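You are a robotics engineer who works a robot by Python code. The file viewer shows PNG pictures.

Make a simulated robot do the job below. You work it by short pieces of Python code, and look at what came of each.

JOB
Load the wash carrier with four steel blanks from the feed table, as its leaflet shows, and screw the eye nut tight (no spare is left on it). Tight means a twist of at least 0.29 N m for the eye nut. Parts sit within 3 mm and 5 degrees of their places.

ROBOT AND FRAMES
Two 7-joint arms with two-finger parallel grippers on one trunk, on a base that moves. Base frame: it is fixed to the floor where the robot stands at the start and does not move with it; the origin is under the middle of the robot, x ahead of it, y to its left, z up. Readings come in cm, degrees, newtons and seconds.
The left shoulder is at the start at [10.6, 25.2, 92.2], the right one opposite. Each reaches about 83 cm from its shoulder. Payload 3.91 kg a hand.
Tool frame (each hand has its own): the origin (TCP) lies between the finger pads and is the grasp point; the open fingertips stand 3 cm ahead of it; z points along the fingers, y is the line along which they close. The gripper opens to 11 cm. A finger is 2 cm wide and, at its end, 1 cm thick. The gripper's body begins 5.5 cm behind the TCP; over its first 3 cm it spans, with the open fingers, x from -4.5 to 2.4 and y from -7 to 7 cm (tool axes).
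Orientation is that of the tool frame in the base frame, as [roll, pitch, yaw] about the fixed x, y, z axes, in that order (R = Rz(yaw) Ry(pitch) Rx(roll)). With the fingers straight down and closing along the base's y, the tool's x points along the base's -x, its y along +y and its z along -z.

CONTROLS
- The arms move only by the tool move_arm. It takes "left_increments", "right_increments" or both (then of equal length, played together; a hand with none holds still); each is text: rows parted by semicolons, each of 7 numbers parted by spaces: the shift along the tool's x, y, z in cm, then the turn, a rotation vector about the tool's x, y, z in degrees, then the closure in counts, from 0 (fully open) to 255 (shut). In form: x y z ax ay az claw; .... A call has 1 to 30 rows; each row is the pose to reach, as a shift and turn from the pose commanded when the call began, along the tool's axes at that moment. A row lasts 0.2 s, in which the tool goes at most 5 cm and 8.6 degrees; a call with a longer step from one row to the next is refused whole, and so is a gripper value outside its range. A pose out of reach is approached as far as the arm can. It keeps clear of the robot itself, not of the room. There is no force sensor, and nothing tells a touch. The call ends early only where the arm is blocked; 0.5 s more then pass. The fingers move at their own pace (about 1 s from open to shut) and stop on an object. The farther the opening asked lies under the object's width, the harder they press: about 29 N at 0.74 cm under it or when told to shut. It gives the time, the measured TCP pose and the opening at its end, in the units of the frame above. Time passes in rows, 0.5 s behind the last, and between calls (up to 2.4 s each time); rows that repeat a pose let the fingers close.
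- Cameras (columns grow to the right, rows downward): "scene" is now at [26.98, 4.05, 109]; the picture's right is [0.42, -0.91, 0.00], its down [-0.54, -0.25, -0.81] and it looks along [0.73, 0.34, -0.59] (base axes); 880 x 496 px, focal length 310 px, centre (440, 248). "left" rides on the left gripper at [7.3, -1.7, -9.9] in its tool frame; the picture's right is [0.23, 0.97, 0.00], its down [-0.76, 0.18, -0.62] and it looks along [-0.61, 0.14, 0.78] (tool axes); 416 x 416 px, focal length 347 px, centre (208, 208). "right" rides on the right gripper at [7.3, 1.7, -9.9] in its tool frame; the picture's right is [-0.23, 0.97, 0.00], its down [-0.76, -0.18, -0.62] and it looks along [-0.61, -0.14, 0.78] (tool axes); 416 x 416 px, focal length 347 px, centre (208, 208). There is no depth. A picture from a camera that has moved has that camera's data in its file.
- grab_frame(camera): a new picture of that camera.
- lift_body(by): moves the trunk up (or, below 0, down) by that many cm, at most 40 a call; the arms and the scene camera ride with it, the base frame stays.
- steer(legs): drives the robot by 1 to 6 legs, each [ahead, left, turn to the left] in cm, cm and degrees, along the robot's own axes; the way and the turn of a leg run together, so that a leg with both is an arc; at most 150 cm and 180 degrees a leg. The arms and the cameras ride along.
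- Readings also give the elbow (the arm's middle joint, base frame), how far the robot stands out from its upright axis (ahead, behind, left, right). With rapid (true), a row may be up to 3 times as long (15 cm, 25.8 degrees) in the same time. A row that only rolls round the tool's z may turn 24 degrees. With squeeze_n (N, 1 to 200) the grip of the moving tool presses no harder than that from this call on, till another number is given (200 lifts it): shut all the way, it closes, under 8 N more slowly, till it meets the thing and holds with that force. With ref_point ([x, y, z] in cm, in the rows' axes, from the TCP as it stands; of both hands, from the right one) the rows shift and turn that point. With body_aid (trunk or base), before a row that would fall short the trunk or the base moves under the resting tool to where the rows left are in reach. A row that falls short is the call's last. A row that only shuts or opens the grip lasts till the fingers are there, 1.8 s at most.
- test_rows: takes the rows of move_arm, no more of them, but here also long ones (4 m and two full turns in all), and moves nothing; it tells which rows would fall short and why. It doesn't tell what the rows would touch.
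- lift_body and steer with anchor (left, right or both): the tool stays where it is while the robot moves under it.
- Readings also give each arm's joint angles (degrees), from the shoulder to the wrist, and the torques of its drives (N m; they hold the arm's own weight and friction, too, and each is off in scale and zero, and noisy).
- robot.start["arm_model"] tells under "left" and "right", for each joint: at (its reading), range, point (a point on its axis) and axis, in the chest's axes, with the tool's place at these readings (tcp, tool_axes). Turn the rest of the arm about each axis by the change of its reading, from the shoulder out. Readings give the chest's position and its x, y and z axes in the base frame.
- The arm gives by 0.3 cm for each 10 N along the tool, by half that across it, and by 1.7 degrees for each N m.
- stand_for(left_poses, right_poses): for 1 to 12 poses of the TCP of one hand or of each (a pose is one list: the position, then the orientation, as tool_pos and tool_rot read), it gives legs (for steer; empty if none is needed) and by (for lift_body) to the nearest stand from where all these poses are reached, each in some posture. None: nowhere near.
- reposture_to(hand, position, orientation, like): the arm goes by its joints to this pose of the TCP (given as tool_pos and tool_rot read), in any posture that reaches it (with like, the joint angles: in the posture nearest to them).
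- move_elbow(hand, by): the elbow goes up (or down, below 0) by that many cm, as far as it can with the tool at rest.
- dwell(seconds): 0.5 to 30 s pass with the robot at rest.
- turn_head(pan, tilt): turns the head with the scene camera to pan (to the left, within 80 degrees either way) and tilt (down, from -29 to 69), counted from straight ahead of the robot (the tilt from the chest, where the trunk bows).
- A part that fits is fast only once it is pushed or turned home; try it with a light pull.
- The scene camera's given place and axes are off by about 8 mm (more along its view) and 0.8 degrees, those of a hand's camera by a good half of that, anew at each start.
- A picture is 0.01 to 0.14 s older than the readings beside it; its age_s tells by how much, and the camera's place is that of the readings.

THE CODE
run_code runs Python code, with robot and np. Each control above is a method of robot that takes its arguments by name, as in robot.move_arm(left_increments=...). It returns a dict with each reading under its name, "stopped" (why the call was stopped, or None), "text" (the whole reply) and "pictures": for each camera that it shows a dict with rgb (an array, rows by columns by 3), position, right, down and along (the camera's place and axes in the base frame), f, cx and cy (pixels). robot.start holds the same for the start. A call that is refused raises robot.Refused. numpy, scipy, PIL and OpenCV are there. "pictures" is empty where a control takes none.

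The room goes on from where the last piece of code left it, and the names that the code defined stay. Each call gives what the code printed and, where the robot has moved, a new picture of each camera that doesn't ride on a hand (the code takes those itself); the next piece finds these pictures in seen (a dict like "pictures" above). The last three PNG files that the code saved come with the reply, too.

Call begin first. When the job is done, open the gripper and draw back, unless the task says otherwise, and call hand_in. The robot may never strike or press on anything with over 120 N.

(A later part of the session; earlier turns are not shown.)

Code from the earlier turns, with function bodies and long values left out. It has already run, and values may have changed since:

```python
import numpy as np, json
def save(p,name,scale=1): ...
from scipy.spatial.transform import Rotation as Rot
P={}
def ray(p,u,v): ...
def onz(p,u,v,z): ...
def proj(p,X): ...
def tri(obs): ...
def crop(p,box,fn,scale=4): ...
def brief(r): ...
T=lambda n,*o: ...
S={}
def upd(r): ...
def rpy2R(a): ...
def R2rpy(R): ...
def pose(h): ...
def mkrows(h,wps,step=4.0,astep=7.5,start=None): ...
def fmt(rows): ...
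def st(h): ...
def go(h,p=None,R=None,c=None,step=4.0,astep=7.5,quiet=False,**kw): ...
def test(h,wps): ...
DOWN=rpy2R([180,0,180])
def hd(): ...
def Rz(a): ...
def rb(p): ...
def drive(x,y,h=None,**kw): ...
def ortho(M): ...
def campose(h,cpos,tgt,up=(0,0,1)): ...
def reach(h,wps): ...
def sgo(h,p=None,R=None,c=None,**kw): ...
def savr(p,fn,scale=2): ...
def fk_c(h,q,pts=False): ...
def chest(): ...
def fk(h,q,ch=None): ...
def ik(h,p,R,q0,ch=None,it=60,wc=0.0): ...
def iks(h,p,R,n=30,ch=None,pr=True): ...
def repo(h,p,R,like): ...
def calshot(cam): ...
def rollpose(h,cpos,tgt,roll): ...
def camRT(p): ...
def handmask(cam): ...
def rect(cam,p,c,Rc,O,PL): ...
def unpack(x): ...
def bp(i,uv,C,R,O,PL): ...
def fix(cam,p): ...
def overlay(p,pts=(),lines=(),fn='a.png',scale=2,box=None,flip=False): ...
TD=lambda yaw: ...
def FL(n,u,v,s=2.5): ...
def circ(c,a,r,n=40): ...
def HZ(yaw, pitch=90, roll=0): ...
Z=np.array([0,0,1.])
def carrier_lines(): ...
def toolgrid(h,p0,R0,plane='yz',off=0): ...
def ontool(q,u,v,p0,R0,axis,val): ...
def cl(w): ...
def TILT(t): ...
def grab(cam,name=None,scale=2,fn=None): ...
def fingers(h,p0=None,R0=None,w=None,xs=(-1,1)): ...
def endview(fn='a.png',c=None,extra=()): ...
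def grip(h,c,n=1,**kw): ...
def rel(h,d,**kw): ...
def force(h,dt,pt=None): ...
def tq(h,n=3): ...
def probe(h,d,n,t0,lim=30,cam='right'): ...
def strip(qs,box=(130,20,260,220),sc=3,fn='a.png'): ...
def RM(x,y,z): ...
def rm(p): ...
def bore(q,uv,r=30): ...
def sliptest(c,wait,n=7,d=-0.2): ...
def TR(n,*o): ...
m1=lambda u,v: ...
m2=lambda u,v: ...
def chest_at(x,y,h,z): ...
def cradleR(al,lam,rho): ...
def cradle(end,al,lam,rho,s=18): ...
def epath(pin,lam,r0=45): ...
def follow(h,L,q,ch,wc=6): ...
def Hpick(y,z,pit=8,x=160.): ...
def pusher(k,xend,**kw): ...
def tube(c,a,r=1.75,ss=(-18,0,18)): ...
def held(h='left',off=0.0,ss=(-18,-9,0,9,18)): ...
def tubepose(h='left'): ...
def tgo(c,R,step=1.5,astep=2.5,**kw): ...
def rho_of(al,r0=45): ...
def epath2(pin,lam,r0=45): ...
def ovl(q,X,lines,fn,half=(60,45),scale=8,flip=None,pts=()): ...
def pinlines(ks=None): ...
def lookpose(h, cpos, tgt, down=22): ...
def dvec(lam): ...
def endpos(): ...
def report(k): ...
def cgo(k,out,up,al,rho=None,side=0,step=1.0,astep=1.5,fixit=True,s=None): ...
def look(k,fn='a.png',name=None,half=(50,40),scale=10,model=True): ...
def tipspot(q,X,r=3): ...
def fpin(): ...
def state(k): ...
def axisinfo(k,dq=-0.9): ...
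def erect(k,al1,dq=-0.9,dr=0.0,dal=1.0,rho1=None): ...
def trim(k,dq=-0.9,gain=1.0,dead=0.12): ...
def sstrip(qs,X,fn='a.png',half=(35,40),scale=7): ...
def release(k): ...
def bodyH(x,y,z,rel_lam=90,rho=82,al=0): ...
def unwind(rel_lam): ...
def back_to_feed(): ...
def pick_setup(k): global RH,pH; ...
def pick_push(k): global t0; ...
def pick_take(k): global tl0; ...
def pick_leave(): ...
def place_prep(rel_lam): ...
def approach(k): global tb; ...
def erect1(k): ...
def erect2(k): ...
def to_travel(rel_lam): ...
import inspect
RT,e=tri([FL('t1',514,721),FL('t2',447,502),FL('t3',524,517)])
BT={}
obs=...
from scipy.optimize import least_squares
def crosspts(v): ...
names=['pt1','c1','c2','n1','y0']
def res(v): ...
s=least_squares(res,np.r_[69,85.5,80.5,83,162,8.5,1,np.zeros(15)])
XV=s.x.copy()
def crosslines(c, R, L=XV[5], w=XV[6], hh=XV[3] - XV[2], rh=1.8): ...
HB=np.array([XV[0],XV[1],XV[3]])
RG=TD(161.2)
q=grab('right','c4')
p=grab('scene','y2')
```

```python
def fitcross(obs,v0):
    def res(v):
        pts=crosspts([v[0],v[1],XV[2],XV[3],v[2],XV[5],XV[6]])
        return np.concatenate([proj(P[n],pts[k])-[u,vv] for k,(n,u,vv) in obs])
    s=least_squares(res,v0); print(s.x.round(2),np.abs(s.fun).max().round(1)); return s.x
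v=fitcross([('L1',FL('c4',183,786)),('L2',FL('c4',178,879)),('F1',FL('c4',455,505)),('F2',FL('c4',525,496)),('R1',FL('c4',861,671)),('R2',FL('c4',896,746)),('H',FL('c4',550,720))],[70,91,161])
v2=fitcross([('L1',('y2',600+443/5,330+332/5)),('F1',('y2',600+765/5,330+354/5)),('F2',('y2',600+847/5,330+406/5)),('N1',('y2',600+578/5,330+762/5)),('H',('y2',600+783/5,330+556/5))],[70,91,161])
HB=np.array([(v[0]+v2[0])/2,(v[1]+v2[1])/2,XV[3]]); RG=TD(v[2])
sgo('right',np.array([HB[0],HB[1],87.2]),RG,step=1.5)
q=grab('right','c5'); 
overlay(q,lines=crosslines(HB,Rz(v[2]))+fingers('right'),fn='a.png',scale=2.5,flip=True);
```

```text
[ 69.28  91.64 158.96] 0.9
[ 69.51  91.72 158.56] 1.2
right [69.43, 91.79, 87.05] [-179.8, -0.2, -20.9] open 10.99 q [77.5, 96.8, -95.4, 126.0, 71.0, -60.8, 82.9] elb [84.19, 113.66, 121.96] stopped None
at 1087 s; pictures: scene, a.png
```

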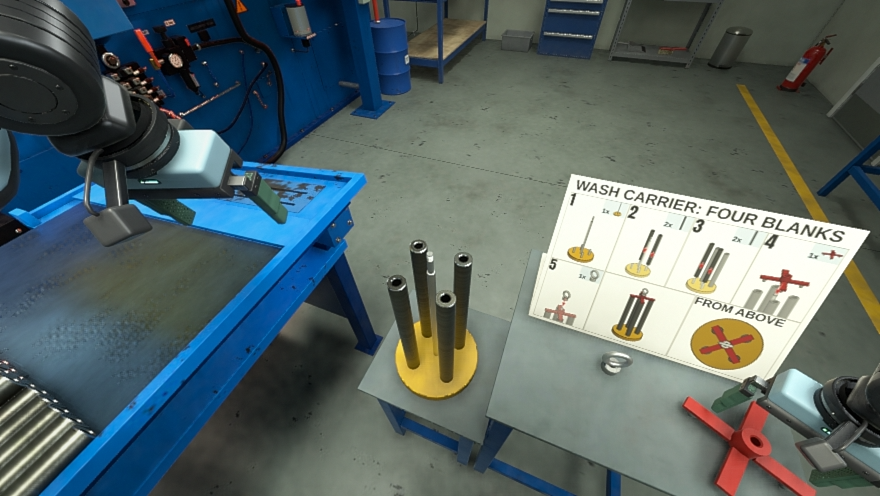

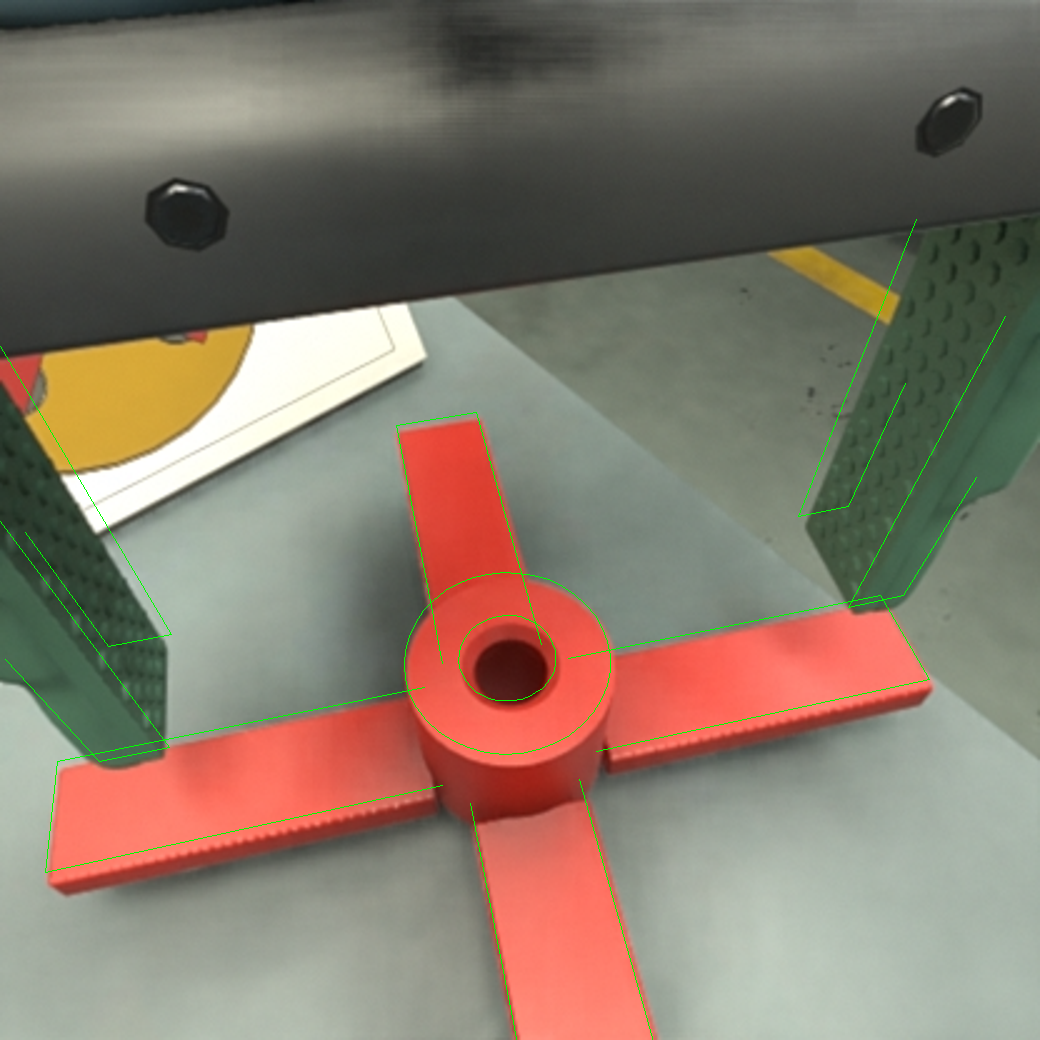

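```python
grip('right',cl(6.5))
sgo('right',np.array([HB[0]+0.05,HB[1],83.85]),RG,step=0.8)
q=grab('right','c6'); 
overlay(q,lines=crosslines(HB,Rz(v[2]))+fingers('right'),fn='a.png',scale=2.5,flip=True);
```

```text
right [69.42, 91.8, 87.05] [-179.8, -0.2, -20.9] open 6.59 q [77.5, 96.8, -95.4, 126.0, 71.0, -60.8, 82.9] elb [84.63, 113.59, 121.84] stopped None
right [69.46, 91.63, 83.84] [179.9, 0.2, -21.0] open 6.59 q [74.6, 93.7, -97.8, 123.1, 67.0, -56.0, 85.3] elb [83.07, 112.77, 120.89] stopped None
at 1089 s; pictures: scene, a.png
```

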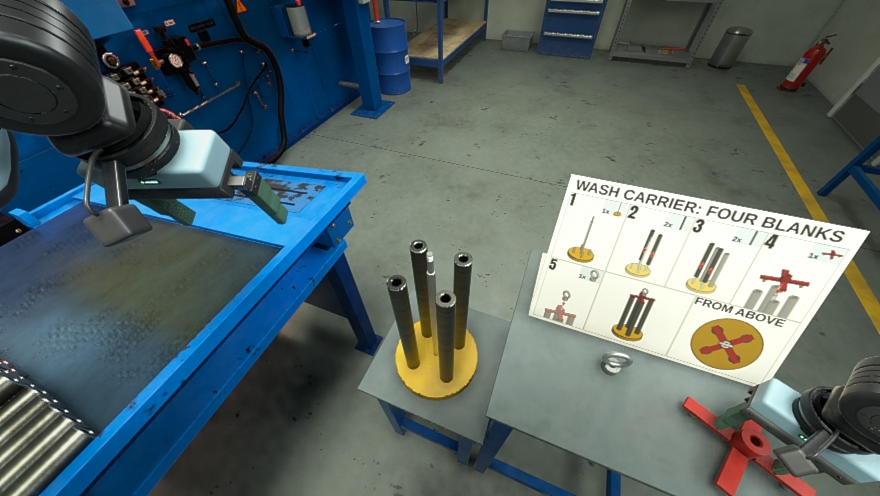

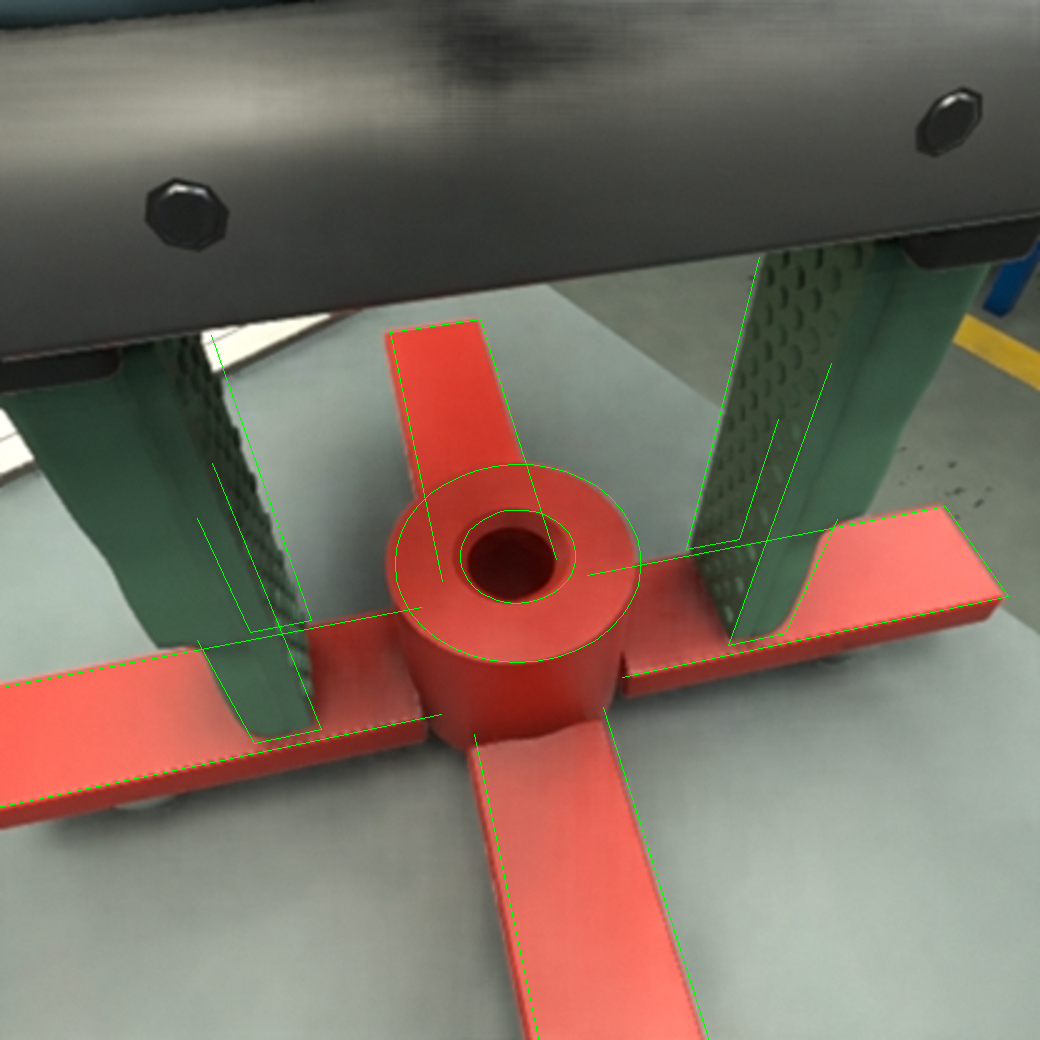

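```python
grip('right',cl(4.0))
grip('right',255,2,squeeze_n=200)
q=grab('right','c7'); savr(q,'a.png',2.5)
rel('right',[0,0,2],step=0.7)
q=grab('right','c8'); savr(q,'b.png',2.5)
```

```text
right [69.48, 91.6, 83.83] [179.8, 0.2, -21.3] open 4.09 q [74.5, 93.6, -97.7, 123.2, 66.9, -56.0, 85.7] elb [82.76, 112.67, 121.08] stopped None
right [69.49, 91.58, 83.83] [179.8, 0.3, -21.2] open 3.58 q [74.5, 93.6, -97.7, 123.2, 66.9, -56.0, 85.7] elb [82.76, 112.67, 121.08] stopped None
right [69.53, 91.58, 86.0] [179.8, 0.2, -21.2] open 3.58 q [75.5, 95.7, -95.6, 125.4, 69.0, -58.7, 84.6] elb [83.96, 113.04, 121.72] stopped None
at 1092 s; pictures: scene, a.png, b.png
```

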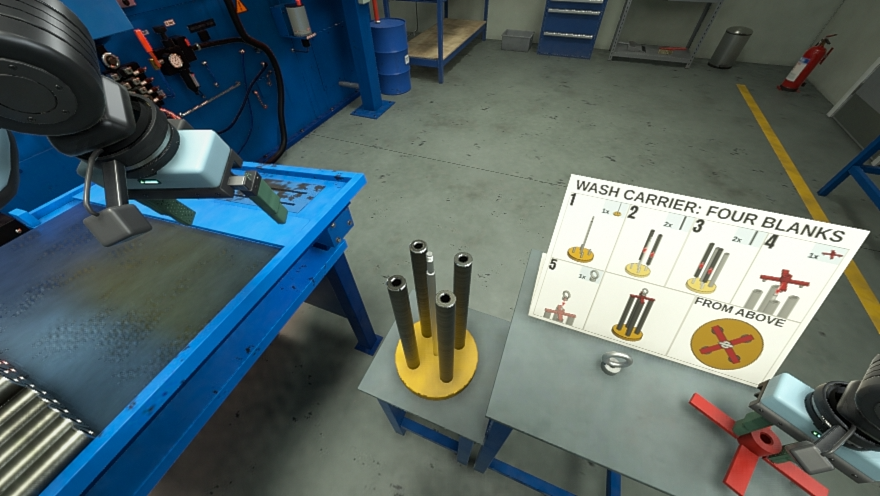

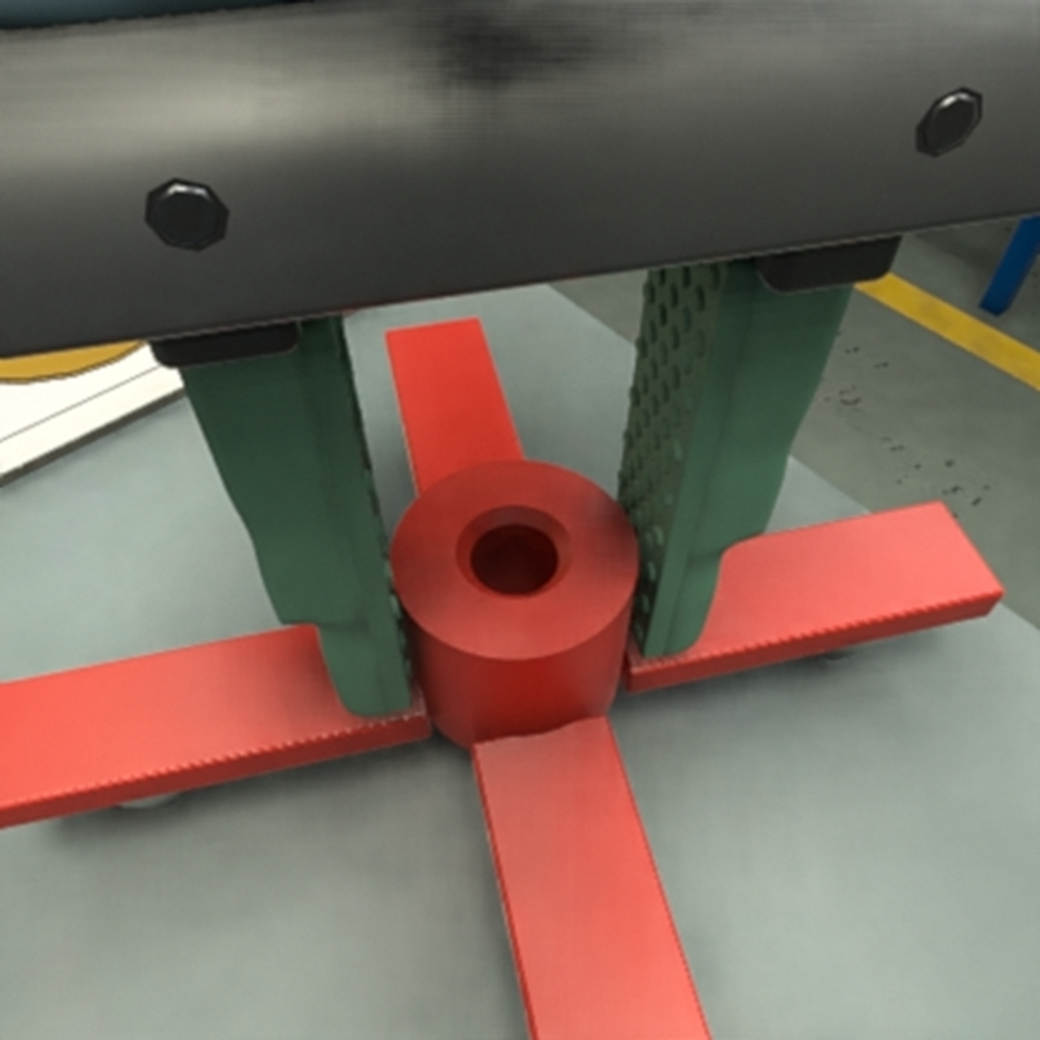

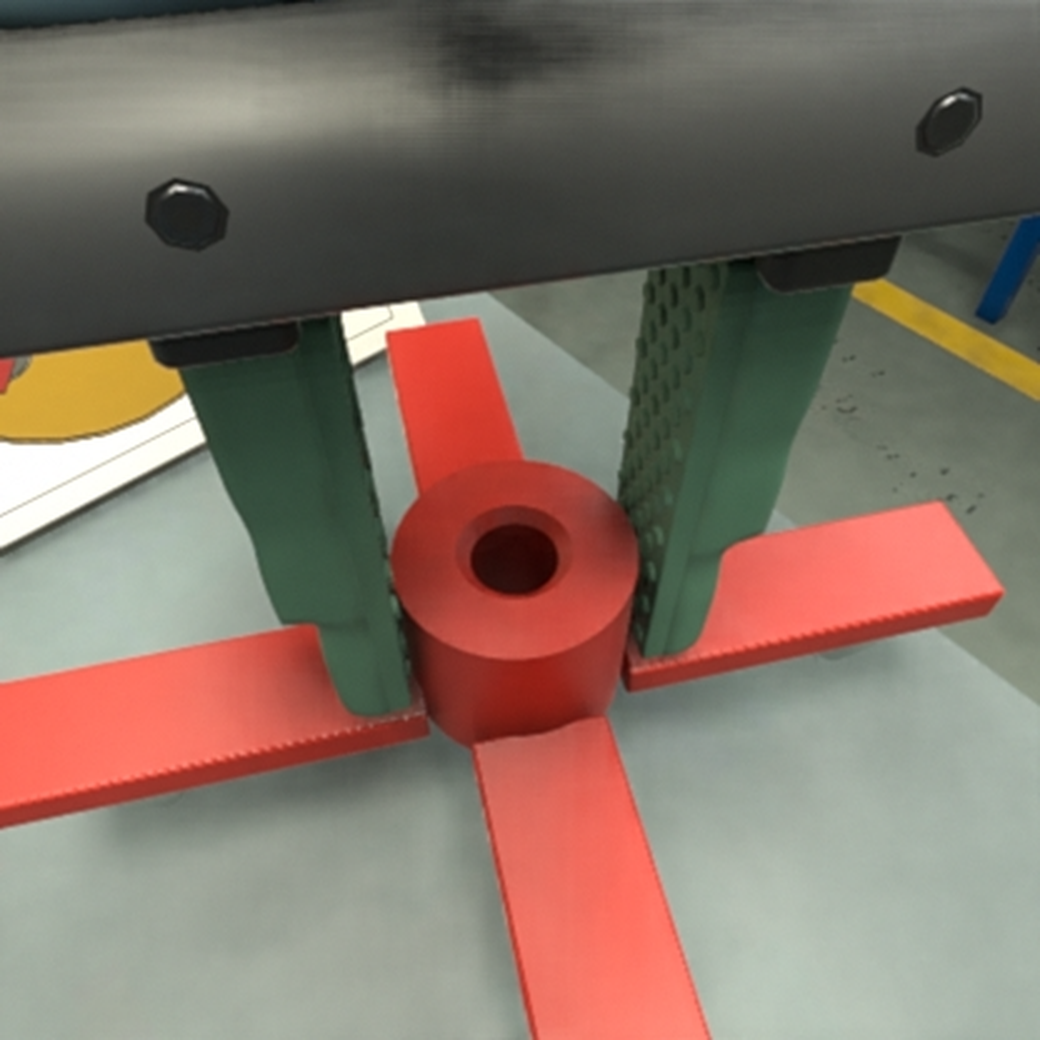

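```python
def incross(q,obsl,hubpts):
    p0,R0=q['tools']['right']
    def mk(v):
        Rc=R0@DOWN.T@Rot.from_euler('xyz',v[3:6],degrees=True).as_matrix()
        return p0+R0@v[:3],Rc
    def res(v):
        c,Rc=mk(v); pts=crosspts([0,0,XV[2]-XV[3],0,0,XV[5],XV[6]]); r=[]
        for k,(u,w) in obsl: r+=list(proj(q,c+Rc@pts[k])-np.array(FL('',u,w)[1:]))
        cs=np.array([proj(q,x) for x in circ(c,Rc[:,2],1.8,720)])
        for u,w in hubpts: r.append(np.min(np.linalg.norm(cs-np.array(FL('',u,w)[1:]),axis=1)))
        return np.r_[r,v[3:5]/0.5]
    s=least_squares(res,[0,0,0.9,0,0,0.],diff_step=None); print(s.x.round(2),np.abs(s.fun).max().round(2)); return s.x
XT=incross(P['c8'],[('F1',(388,332)),('F2',(479,319)),('R1',(944,502)),('R2',(1003,593))],[(391,558),(639,552),(515,460),(515,659)])
sgo('right',np.array([69.0,84,92.5]),TD(159),step=2.0)
sgo('right',np.array([69.0,66,103]),TD(152),step=2.5)
sgo('right',np.array([70.5,54,107]),TD(146),step=2.5)
q=grab('right','c9'); savr(q,'a.png',2.5)
```

```text
[-0.17 -0.13  0.96 -0.15  0.18 -0.03] 0.76
right [68.98, 84.16, 92.53] [179.8, 0.2, -21.2] open 3.58 q [81.3, 88.9, -86.1, 132.0, 74.6, -74.3, 94.3] elb [81.01, 111.6, 120.37] stopped None
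right [69.0, 66.02, 103.01] [-180.0, -0.2, -27.5] open 3.58 q [100.2, 56.1, -81.3, 125.6, 88.7, -94.6, 124.5] elb [68.21, 96.56, 119.52] stopped None
right [70.42, 53.55, 106.98] [-179.8, 0.1, -34.3] open 3.58 q [105.0, 33.3, -80.8, 110.2, 91.6, -98.5, 139.2] elb [65.84, 83.9, 120.91] stopped None
at 1098 s; pictures: scene, a.png
```

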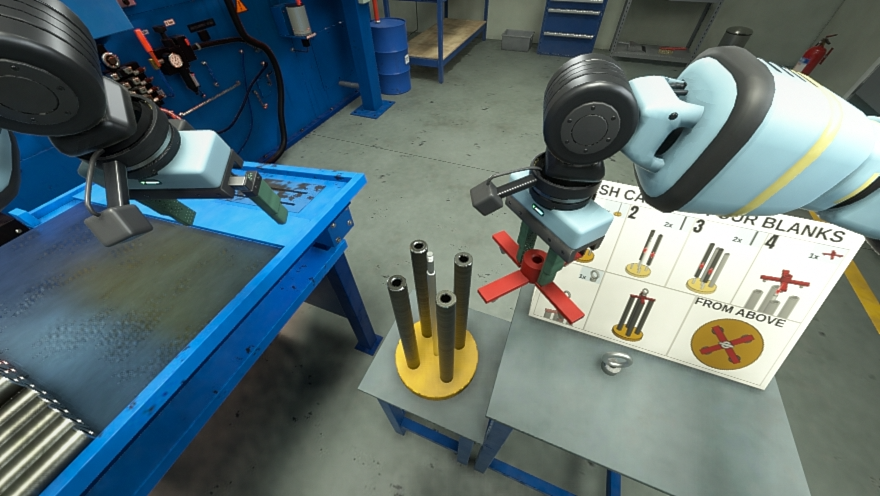

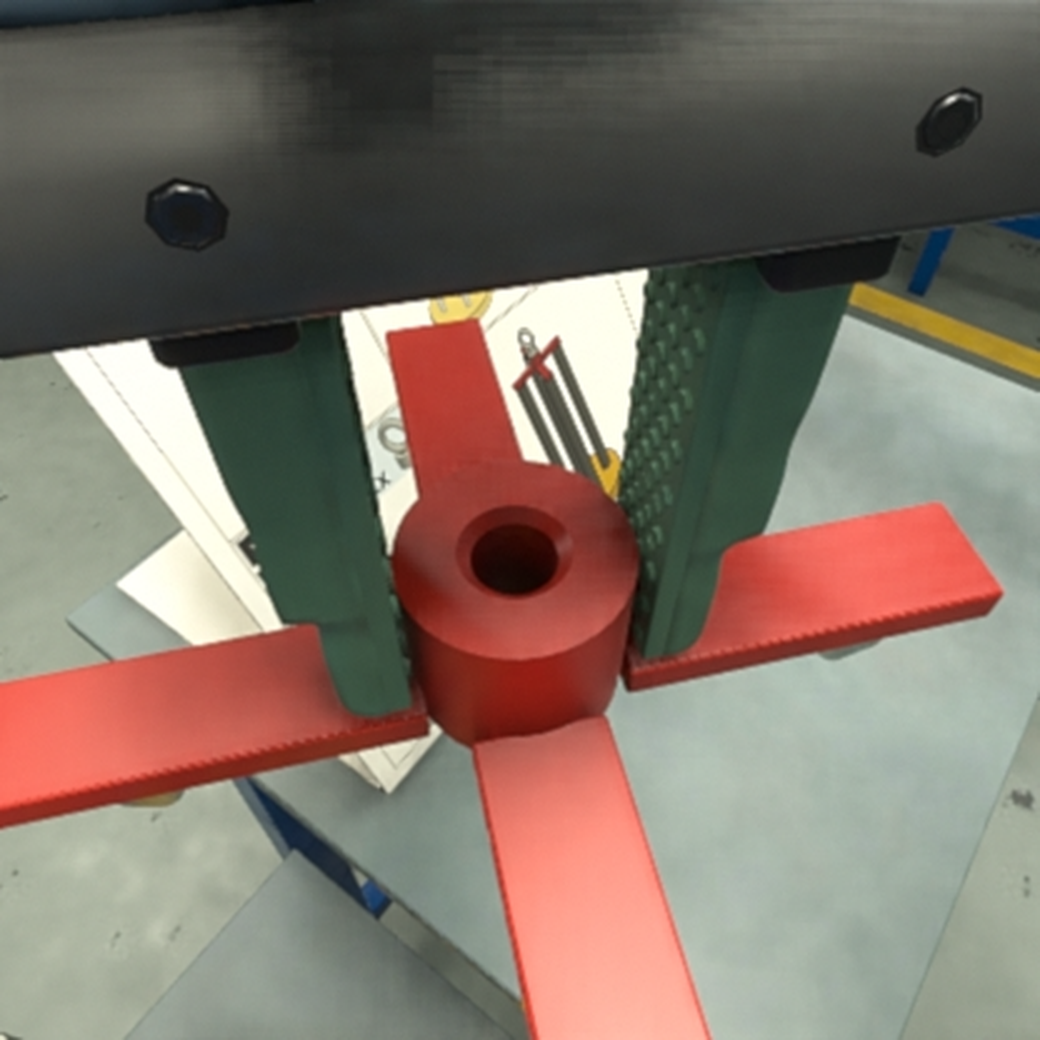

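```python
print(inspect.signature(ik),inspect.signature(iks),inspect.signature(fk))
for az,d,z in [(-15,28,100),(-25,28,101),(-30,27,102),(-20,27,100)]:
    cp=np.array([RT[0]+d*np.cos(np.radians(az)),RT[1]+d*np.sin(np.radians(az)),z])
    p,R=lookpose('left',cp,np.array([RT[0],RT[1],96.5]),down=5)
    print(az,p.round(1),np.round(R2rpy(R),0),reach('left',[(p,R)]), [rm(p+R@np.array(t)).round(1) for t in[(0,7,-5.5),(0,-7,-5.5),(0,6.5,3),(0,-6.5,3),(9.5,-1.7,-9.9)]])
```

```text
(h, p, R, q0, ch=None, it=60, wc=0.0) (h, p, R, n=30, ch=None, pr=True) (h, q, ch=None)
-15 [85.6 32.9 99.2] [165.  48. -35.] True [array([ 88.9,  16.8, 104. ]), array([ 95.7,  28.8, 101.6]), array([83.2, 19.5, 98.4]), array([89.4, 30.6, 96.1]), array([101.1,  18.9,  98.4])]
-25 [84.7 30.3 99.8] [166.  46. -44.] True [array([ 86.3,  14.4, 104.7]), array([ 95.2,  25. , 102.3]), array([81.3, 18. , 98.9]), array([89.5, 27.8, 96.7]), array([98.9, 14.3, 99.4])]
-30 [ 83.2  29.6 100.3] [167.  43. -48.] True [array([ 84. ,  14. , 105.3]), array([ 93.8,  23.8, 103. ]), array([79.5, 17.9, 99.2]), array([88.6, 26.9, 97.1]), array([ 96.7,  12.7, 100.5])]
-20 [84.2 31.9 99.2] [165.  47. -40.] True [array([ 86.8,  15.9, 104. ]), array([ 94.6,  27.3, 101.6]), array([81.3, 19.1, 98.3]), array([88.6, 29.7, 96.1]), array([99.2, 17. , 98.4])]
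at 1098 s; pictures: scene
```

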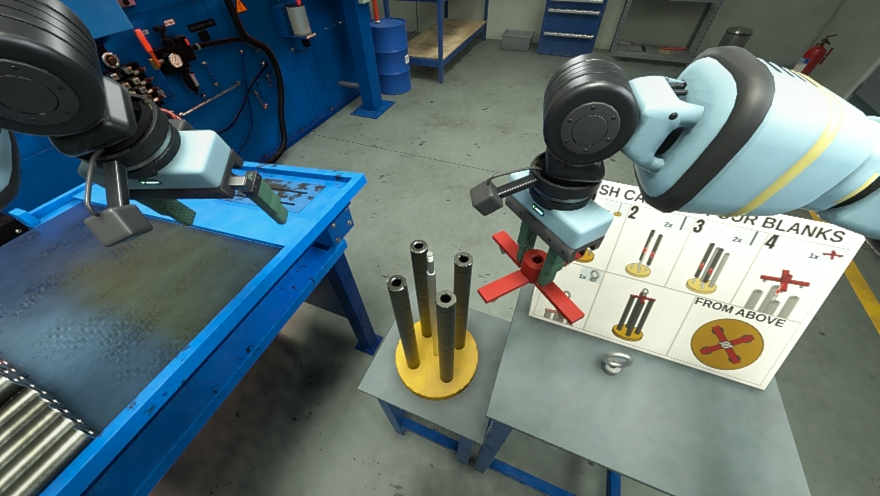

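```python
def lview(az,d,z,zt=96.5,down=5):
    cp=np.array([RT[0]+d*np.cos(np.radians(az)),RT[1]+d*np.sin(np.radians(az)),z])
    return lookpose('left',cp,np.array([RT[0],RT[1],zt]),down=down)
p,R=lview(-15,28,100)
sgo('left',p+[1,-3,8],R,step=3)
if S['left_elbow'][2]>112:
    sgo('left',p,R,step=2)
q=grab('left','l0'); savr(q,'a.png',2.5)
```

```text
left [86.46, 29.96, 107.27] [165.0, 47.4, -34.9] open 11.01 q [93.4, 68.5, -81.0, 143.7, 53.9, -51.6, 28.9] elb [124.01, 6.11, 118.97] stopped None
left [85.71, 32.94, 99.32] [165.0, 47.4, -34.9] open 11.01 q [79.9, 61.1, -85.0, 141.3, 31.9, -51.6, 37.0] elb [120.26, 6.64, 113.68] stopped None
at 1102 s; pictures: scene, a.png
```

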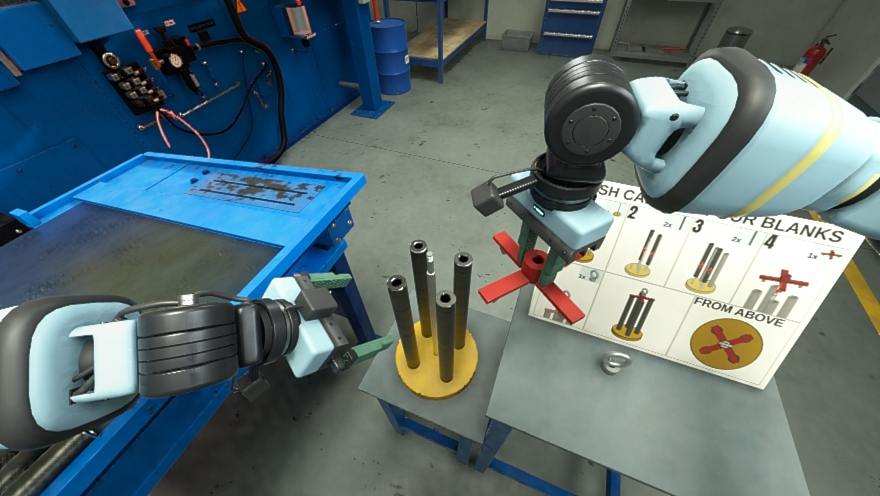

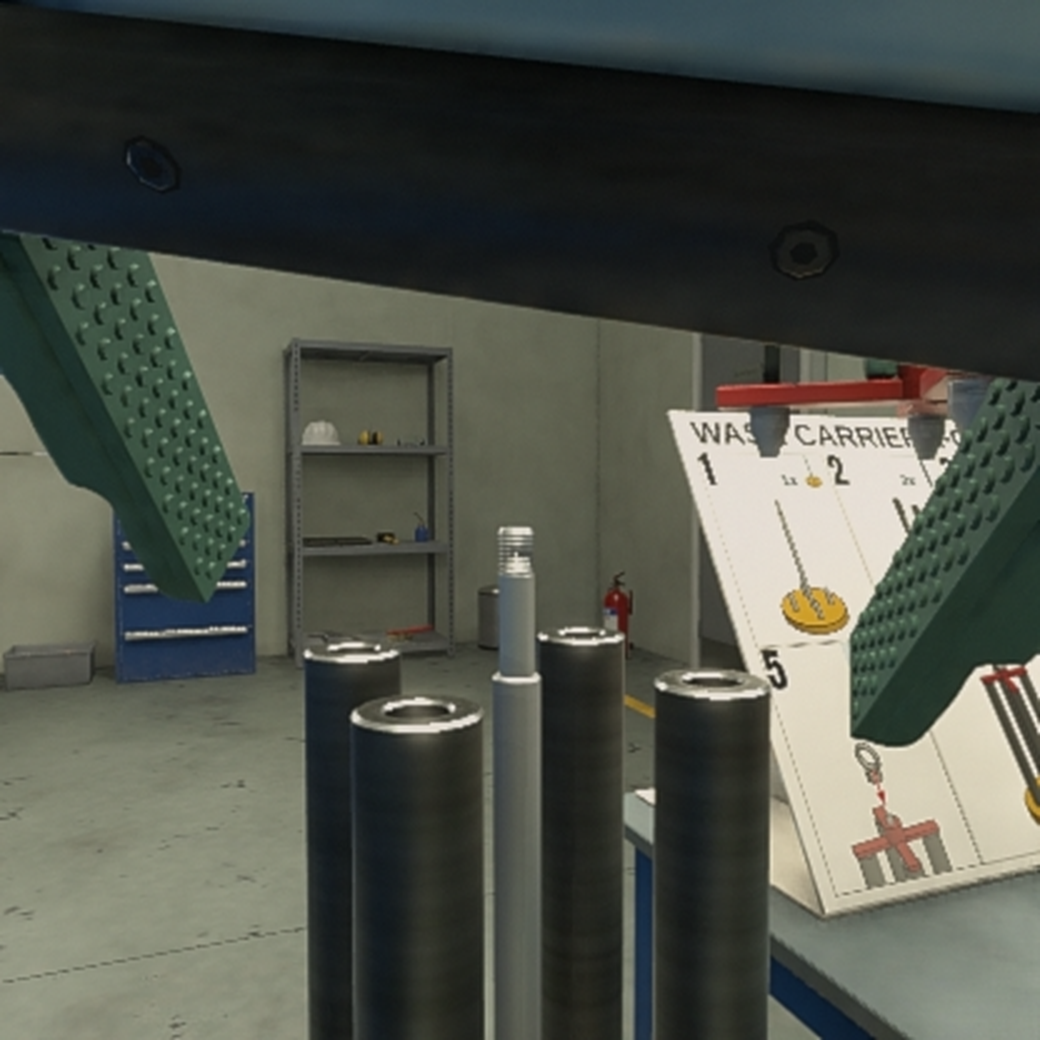

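```python
RP=TD(141.55)
tp=np.array([RT[0],RT[1],0])-RP@np.array([-0.12,-0.06,0])
print(tp)
sgo('right',tp+[0,0,106.5],RP,step=2.5)
sgo('right',tp+[0,0,103.8],RP,step=1.0)
q=grab('right','c10'); 
rodl=lambda: [circ(RT,Z,0.55),circ(np.array([RT[0],RT[1],93.2]),Z,0.75)]+[circ(b,Z,r) for b in BT.values() for r in (0.9,1.7)]
overlay(q,lines=rodl(),fn='b.png',scale=2.5,flip=True)
q=grab('left','l1'); ovl(q,RT,[],'a.png',half=(110,80),scale=5);
```

```text
[70.55666825 36.81839116  0.        ]
right [70.35, 36.93, 106.63] [179.9, 0.2, -38.5] open 3.58 q [106.7, 4.3, -83.1, 73.5, 87.9, -96.7, 135.4] elb [70.09, 67.93, 122.2] stopped None
right [70.68, 36.69, 104.02] [179.9, -0.4, -38.4] open 3.58 q [104.0, 4.4, -84.0, 74.3, 85.9, -94.4, 135.8] elb [69.52, 67.64, 120.52] stopped None
at 1106 s; pictures: scene, b.png, a.png
```

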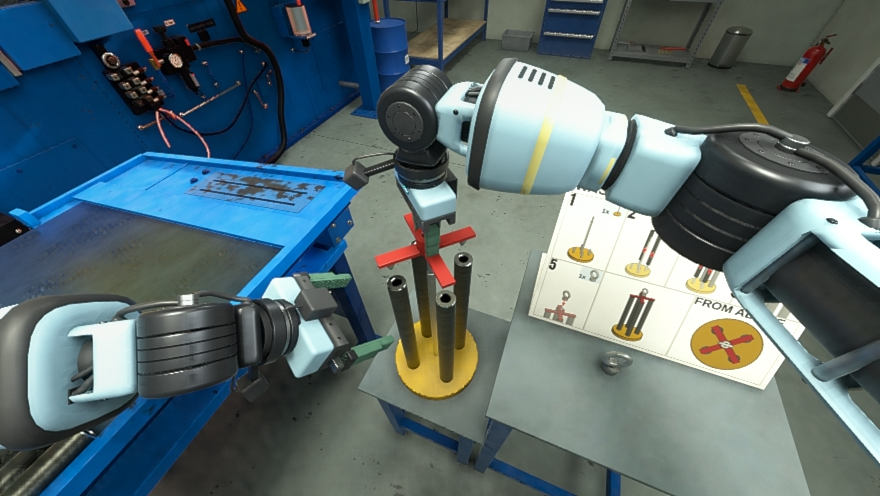

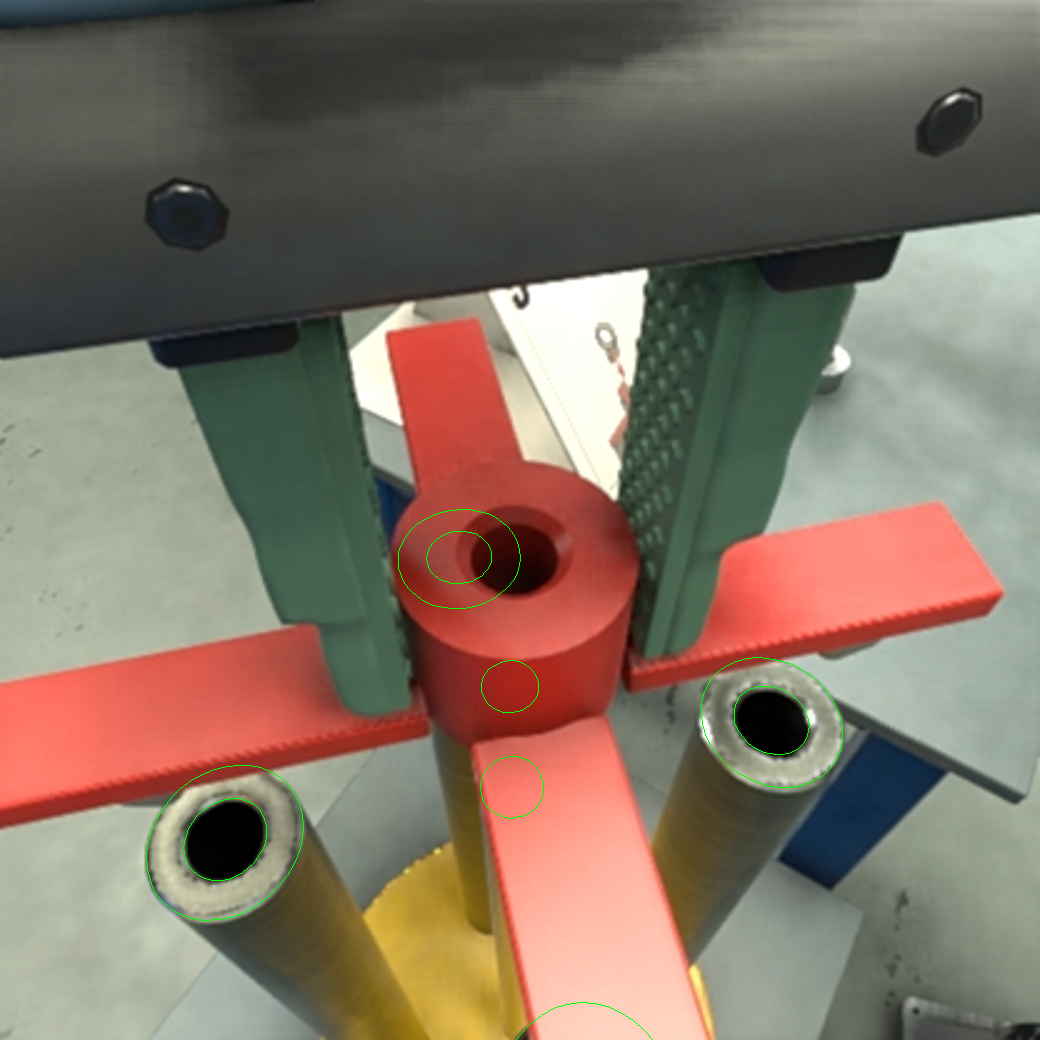

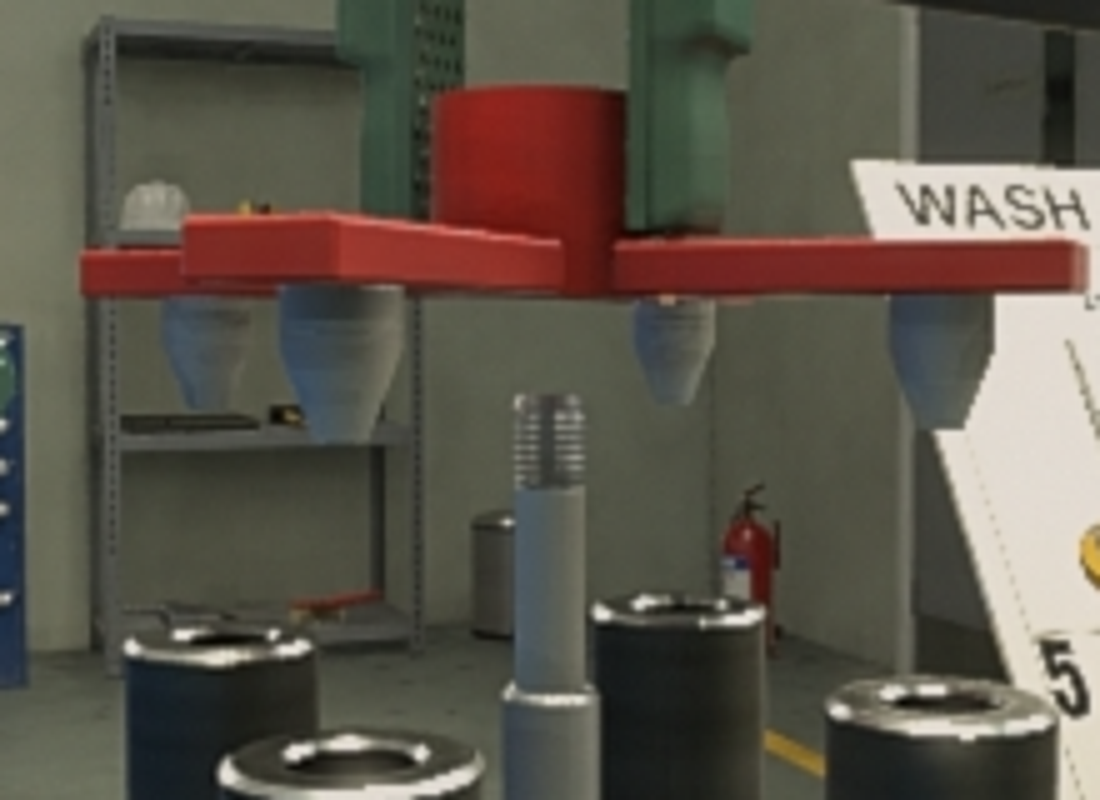

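```python
q=P['c10']; p0,R0=q['tools']['right']
a=onz(q,*FL('c10',226,840)[1:],93.73); b=onz(q,*FL('c10',772,720)[1:],93.73)
hub=p0+R0@XT[:3]; print(a,b,(a+b)/2,'hub',hub, 'hub bottom',p0+R0@(XT[:3]+[0,0,3.3]), np.degrees(np.arctan2(*(b-a)[1::-1])))
q=P['l1']; u0,v0=proj(q,RT).astype(int)
def lc(x,y,half=(110,80),s=5,q=None,X=None):
    u0,v0=proj(q,X).astype(int); return u0+half[0]-x/s, v0+half[1]-y/s
def rsd(v,pts,z):
    r=[]
    for k,a in zip(['FL','NL','FR','NR'],[-128.45,-38.45,141.55,51.55]):
        X=np.array([v[0],v[1],z])+Rz(a+v[2])@np.array([6.5,0,0]); r.append(proj(q,X)[0]-lc(*pts[k],q=q,X=RT)[0])
    return r
s1=least_squares(rsd,[70.5,37,0],args=({'FL':(220,640),'NL':(352,762),'FR':(679,607),'NR':(942,700)},93.73))
s2=least_squares(rsd,[70.5,37,0],args=({'FL':(206,310),'NL':(341,300),'FR':(674,310),'NR':(941,305)},99.6))
print(s1.x,s1.fun,s2.x,s2.fun,s2.x-s1.x)
```

```text
[66.406281  31.8674462 93.73     ] [74.53897449 42.00894999 93.73      ] [70.47262775 36.9381981  93.73      ] hub [ 70.63247867  36.88785114 103.06038681] hub bottom [70.64695595 36.86902731 99.76047225] 51.27311205291147
[70.66405907 36.90663374 -0.15403533] [-0.06344377  0.03364411  0.07783033 -0.04432024] [70.89047539 36.73169527  0.15238401] [-0.23059946  0.12096123  0.28456547 -0.16082816] [ 0.22641632 -0.17493847  0.30641934]
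at 1106 s; pictures: none, as the robot has not moved
```

```python
rel('right',[-0.17,0.11,-1.1],step=0.4)
T0=tq('right',3); print(T0)
def chk(n):
    q=grab('right','r'+n); overlay(q,lines=rodl(),fn='b.png',scale=2.5,flip=True)
    q=grab('left','l'+n); ovl(q,RT,[],'a.png',half=(110,80),scale=5)
chk('2')
```

```text
right [70.45, 36.94, 102.72] [179.9, -0.3, -38.5] open 3.58 q [102.9, 4.9, -84.5, 74.5, 85.0, -93.5, 135.6] elb [69.67, 67.94, 119.82] stopped None
[20.97333333 -0.61666667  6.70333333  0.45666667  0.01666667  0.04        0.03      ]
at 1108 s; pictures: scene, b.png, a.png
```

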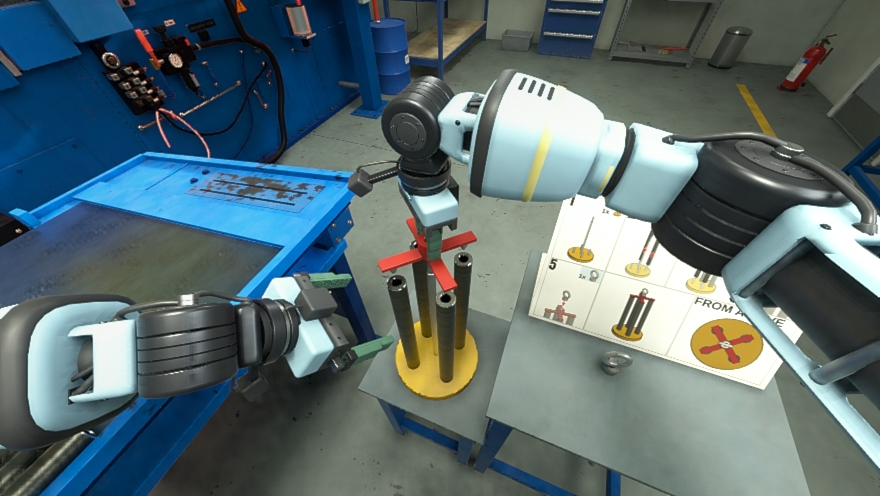

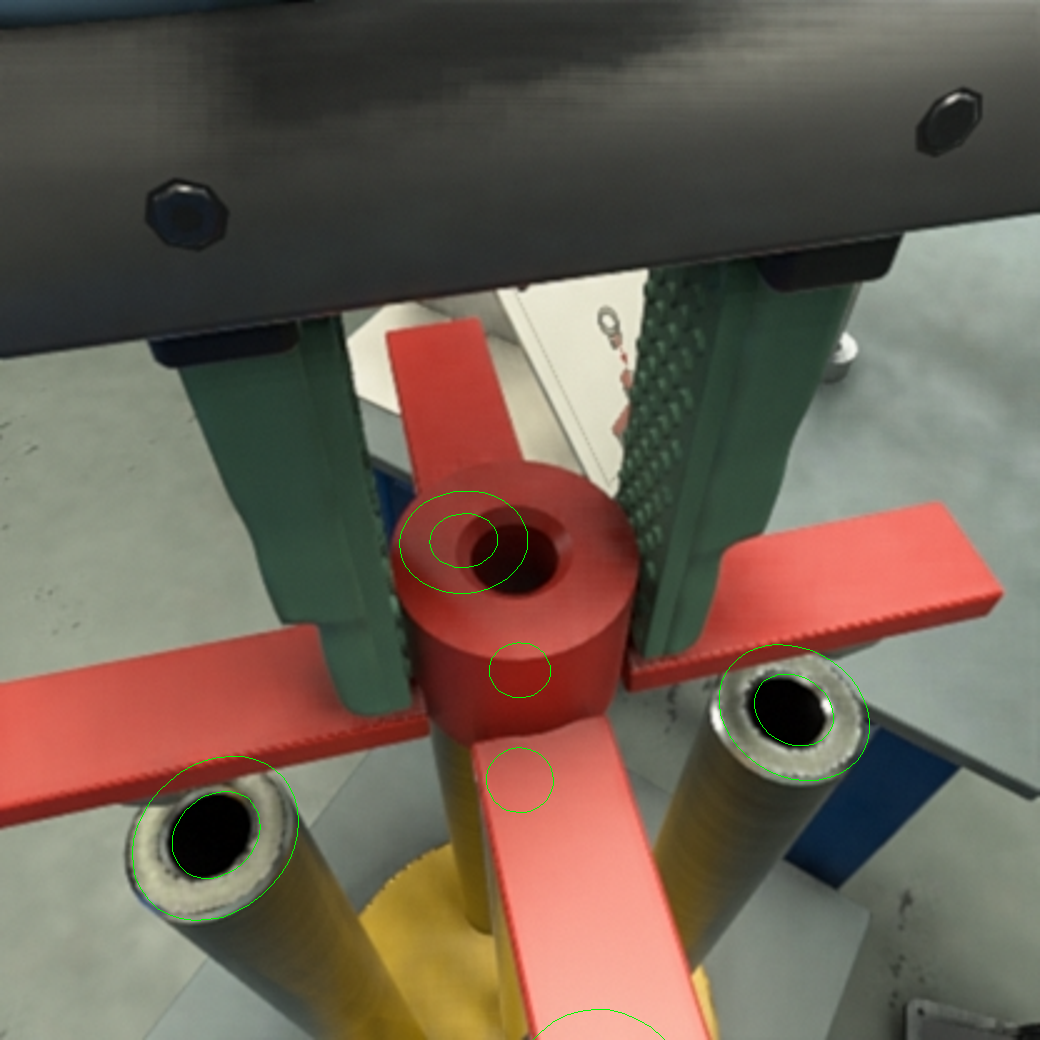

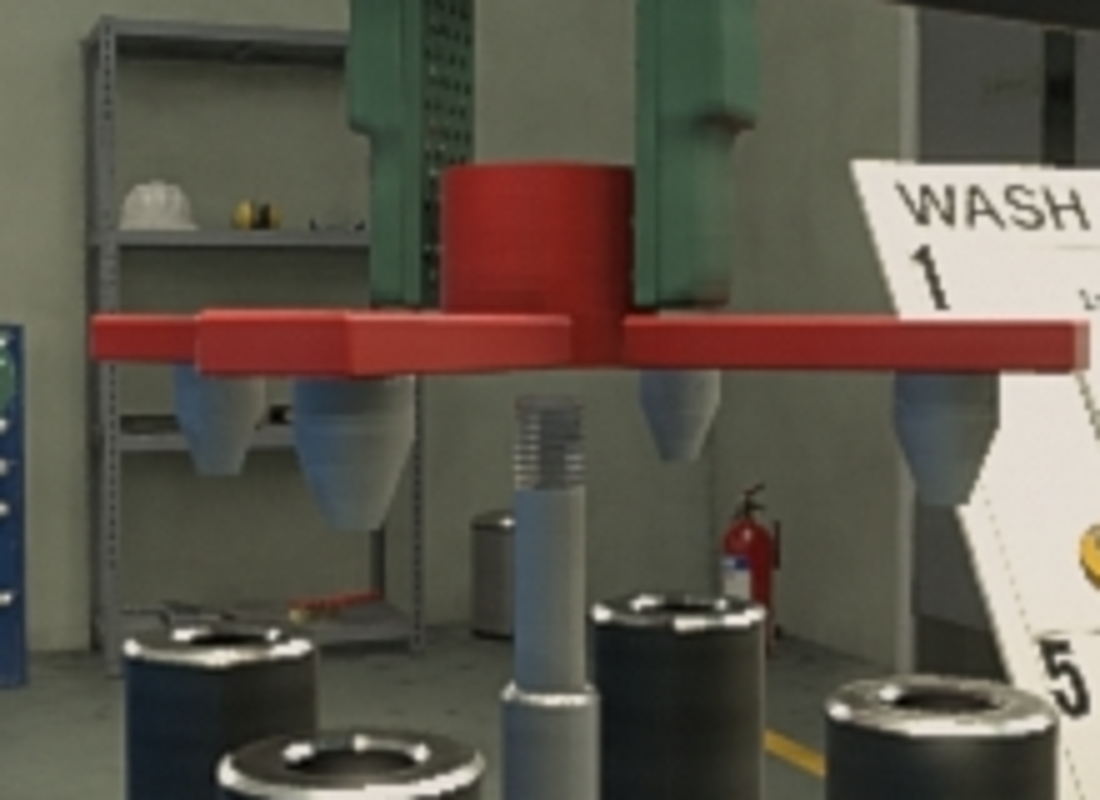

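```python
rel('right',[0,-0.03,-0.9],step=0.2)
T=tq('right',2); print((T-T0).round(2),force('right',T-T0).round(1))
if abs(force('right',T-T0)[2])<6:
    rel('right',[0,0,-1.7],step=0.25)
    T=tq('right',2); print((T-T0).round(2),force('right',T-T0).round(1))
chk('3')
```

```text
right [70.48, 36.85, 101.89] [179.8, -0.2, -38.4] open 3.58 q [102.4, 4.8, -85.7, 74.3, 84.9, -92.3, 135.5] elb [69.71, 67.73, 119.89] stopped None
[ 0.23 -0.63  0.31  0.58  0.3   0.28  0.01] [-1.4  0.9 -0.6]
right [70.47, 36.81, 100.09] [179.8, -0.3, -38.4] open 3.58 q [100.7, 4.8, -86.4, 74.0, 83.7, -91.0, 135.3] elb [70.06, 67.9, 118.93] stopped None
[ 0.06 -0.56 -0.01  0.47  0.19  0.14  0.01] [-1.   0.5 -0.2]
at 1113 s; pictures: scene, b.png, a.png
```

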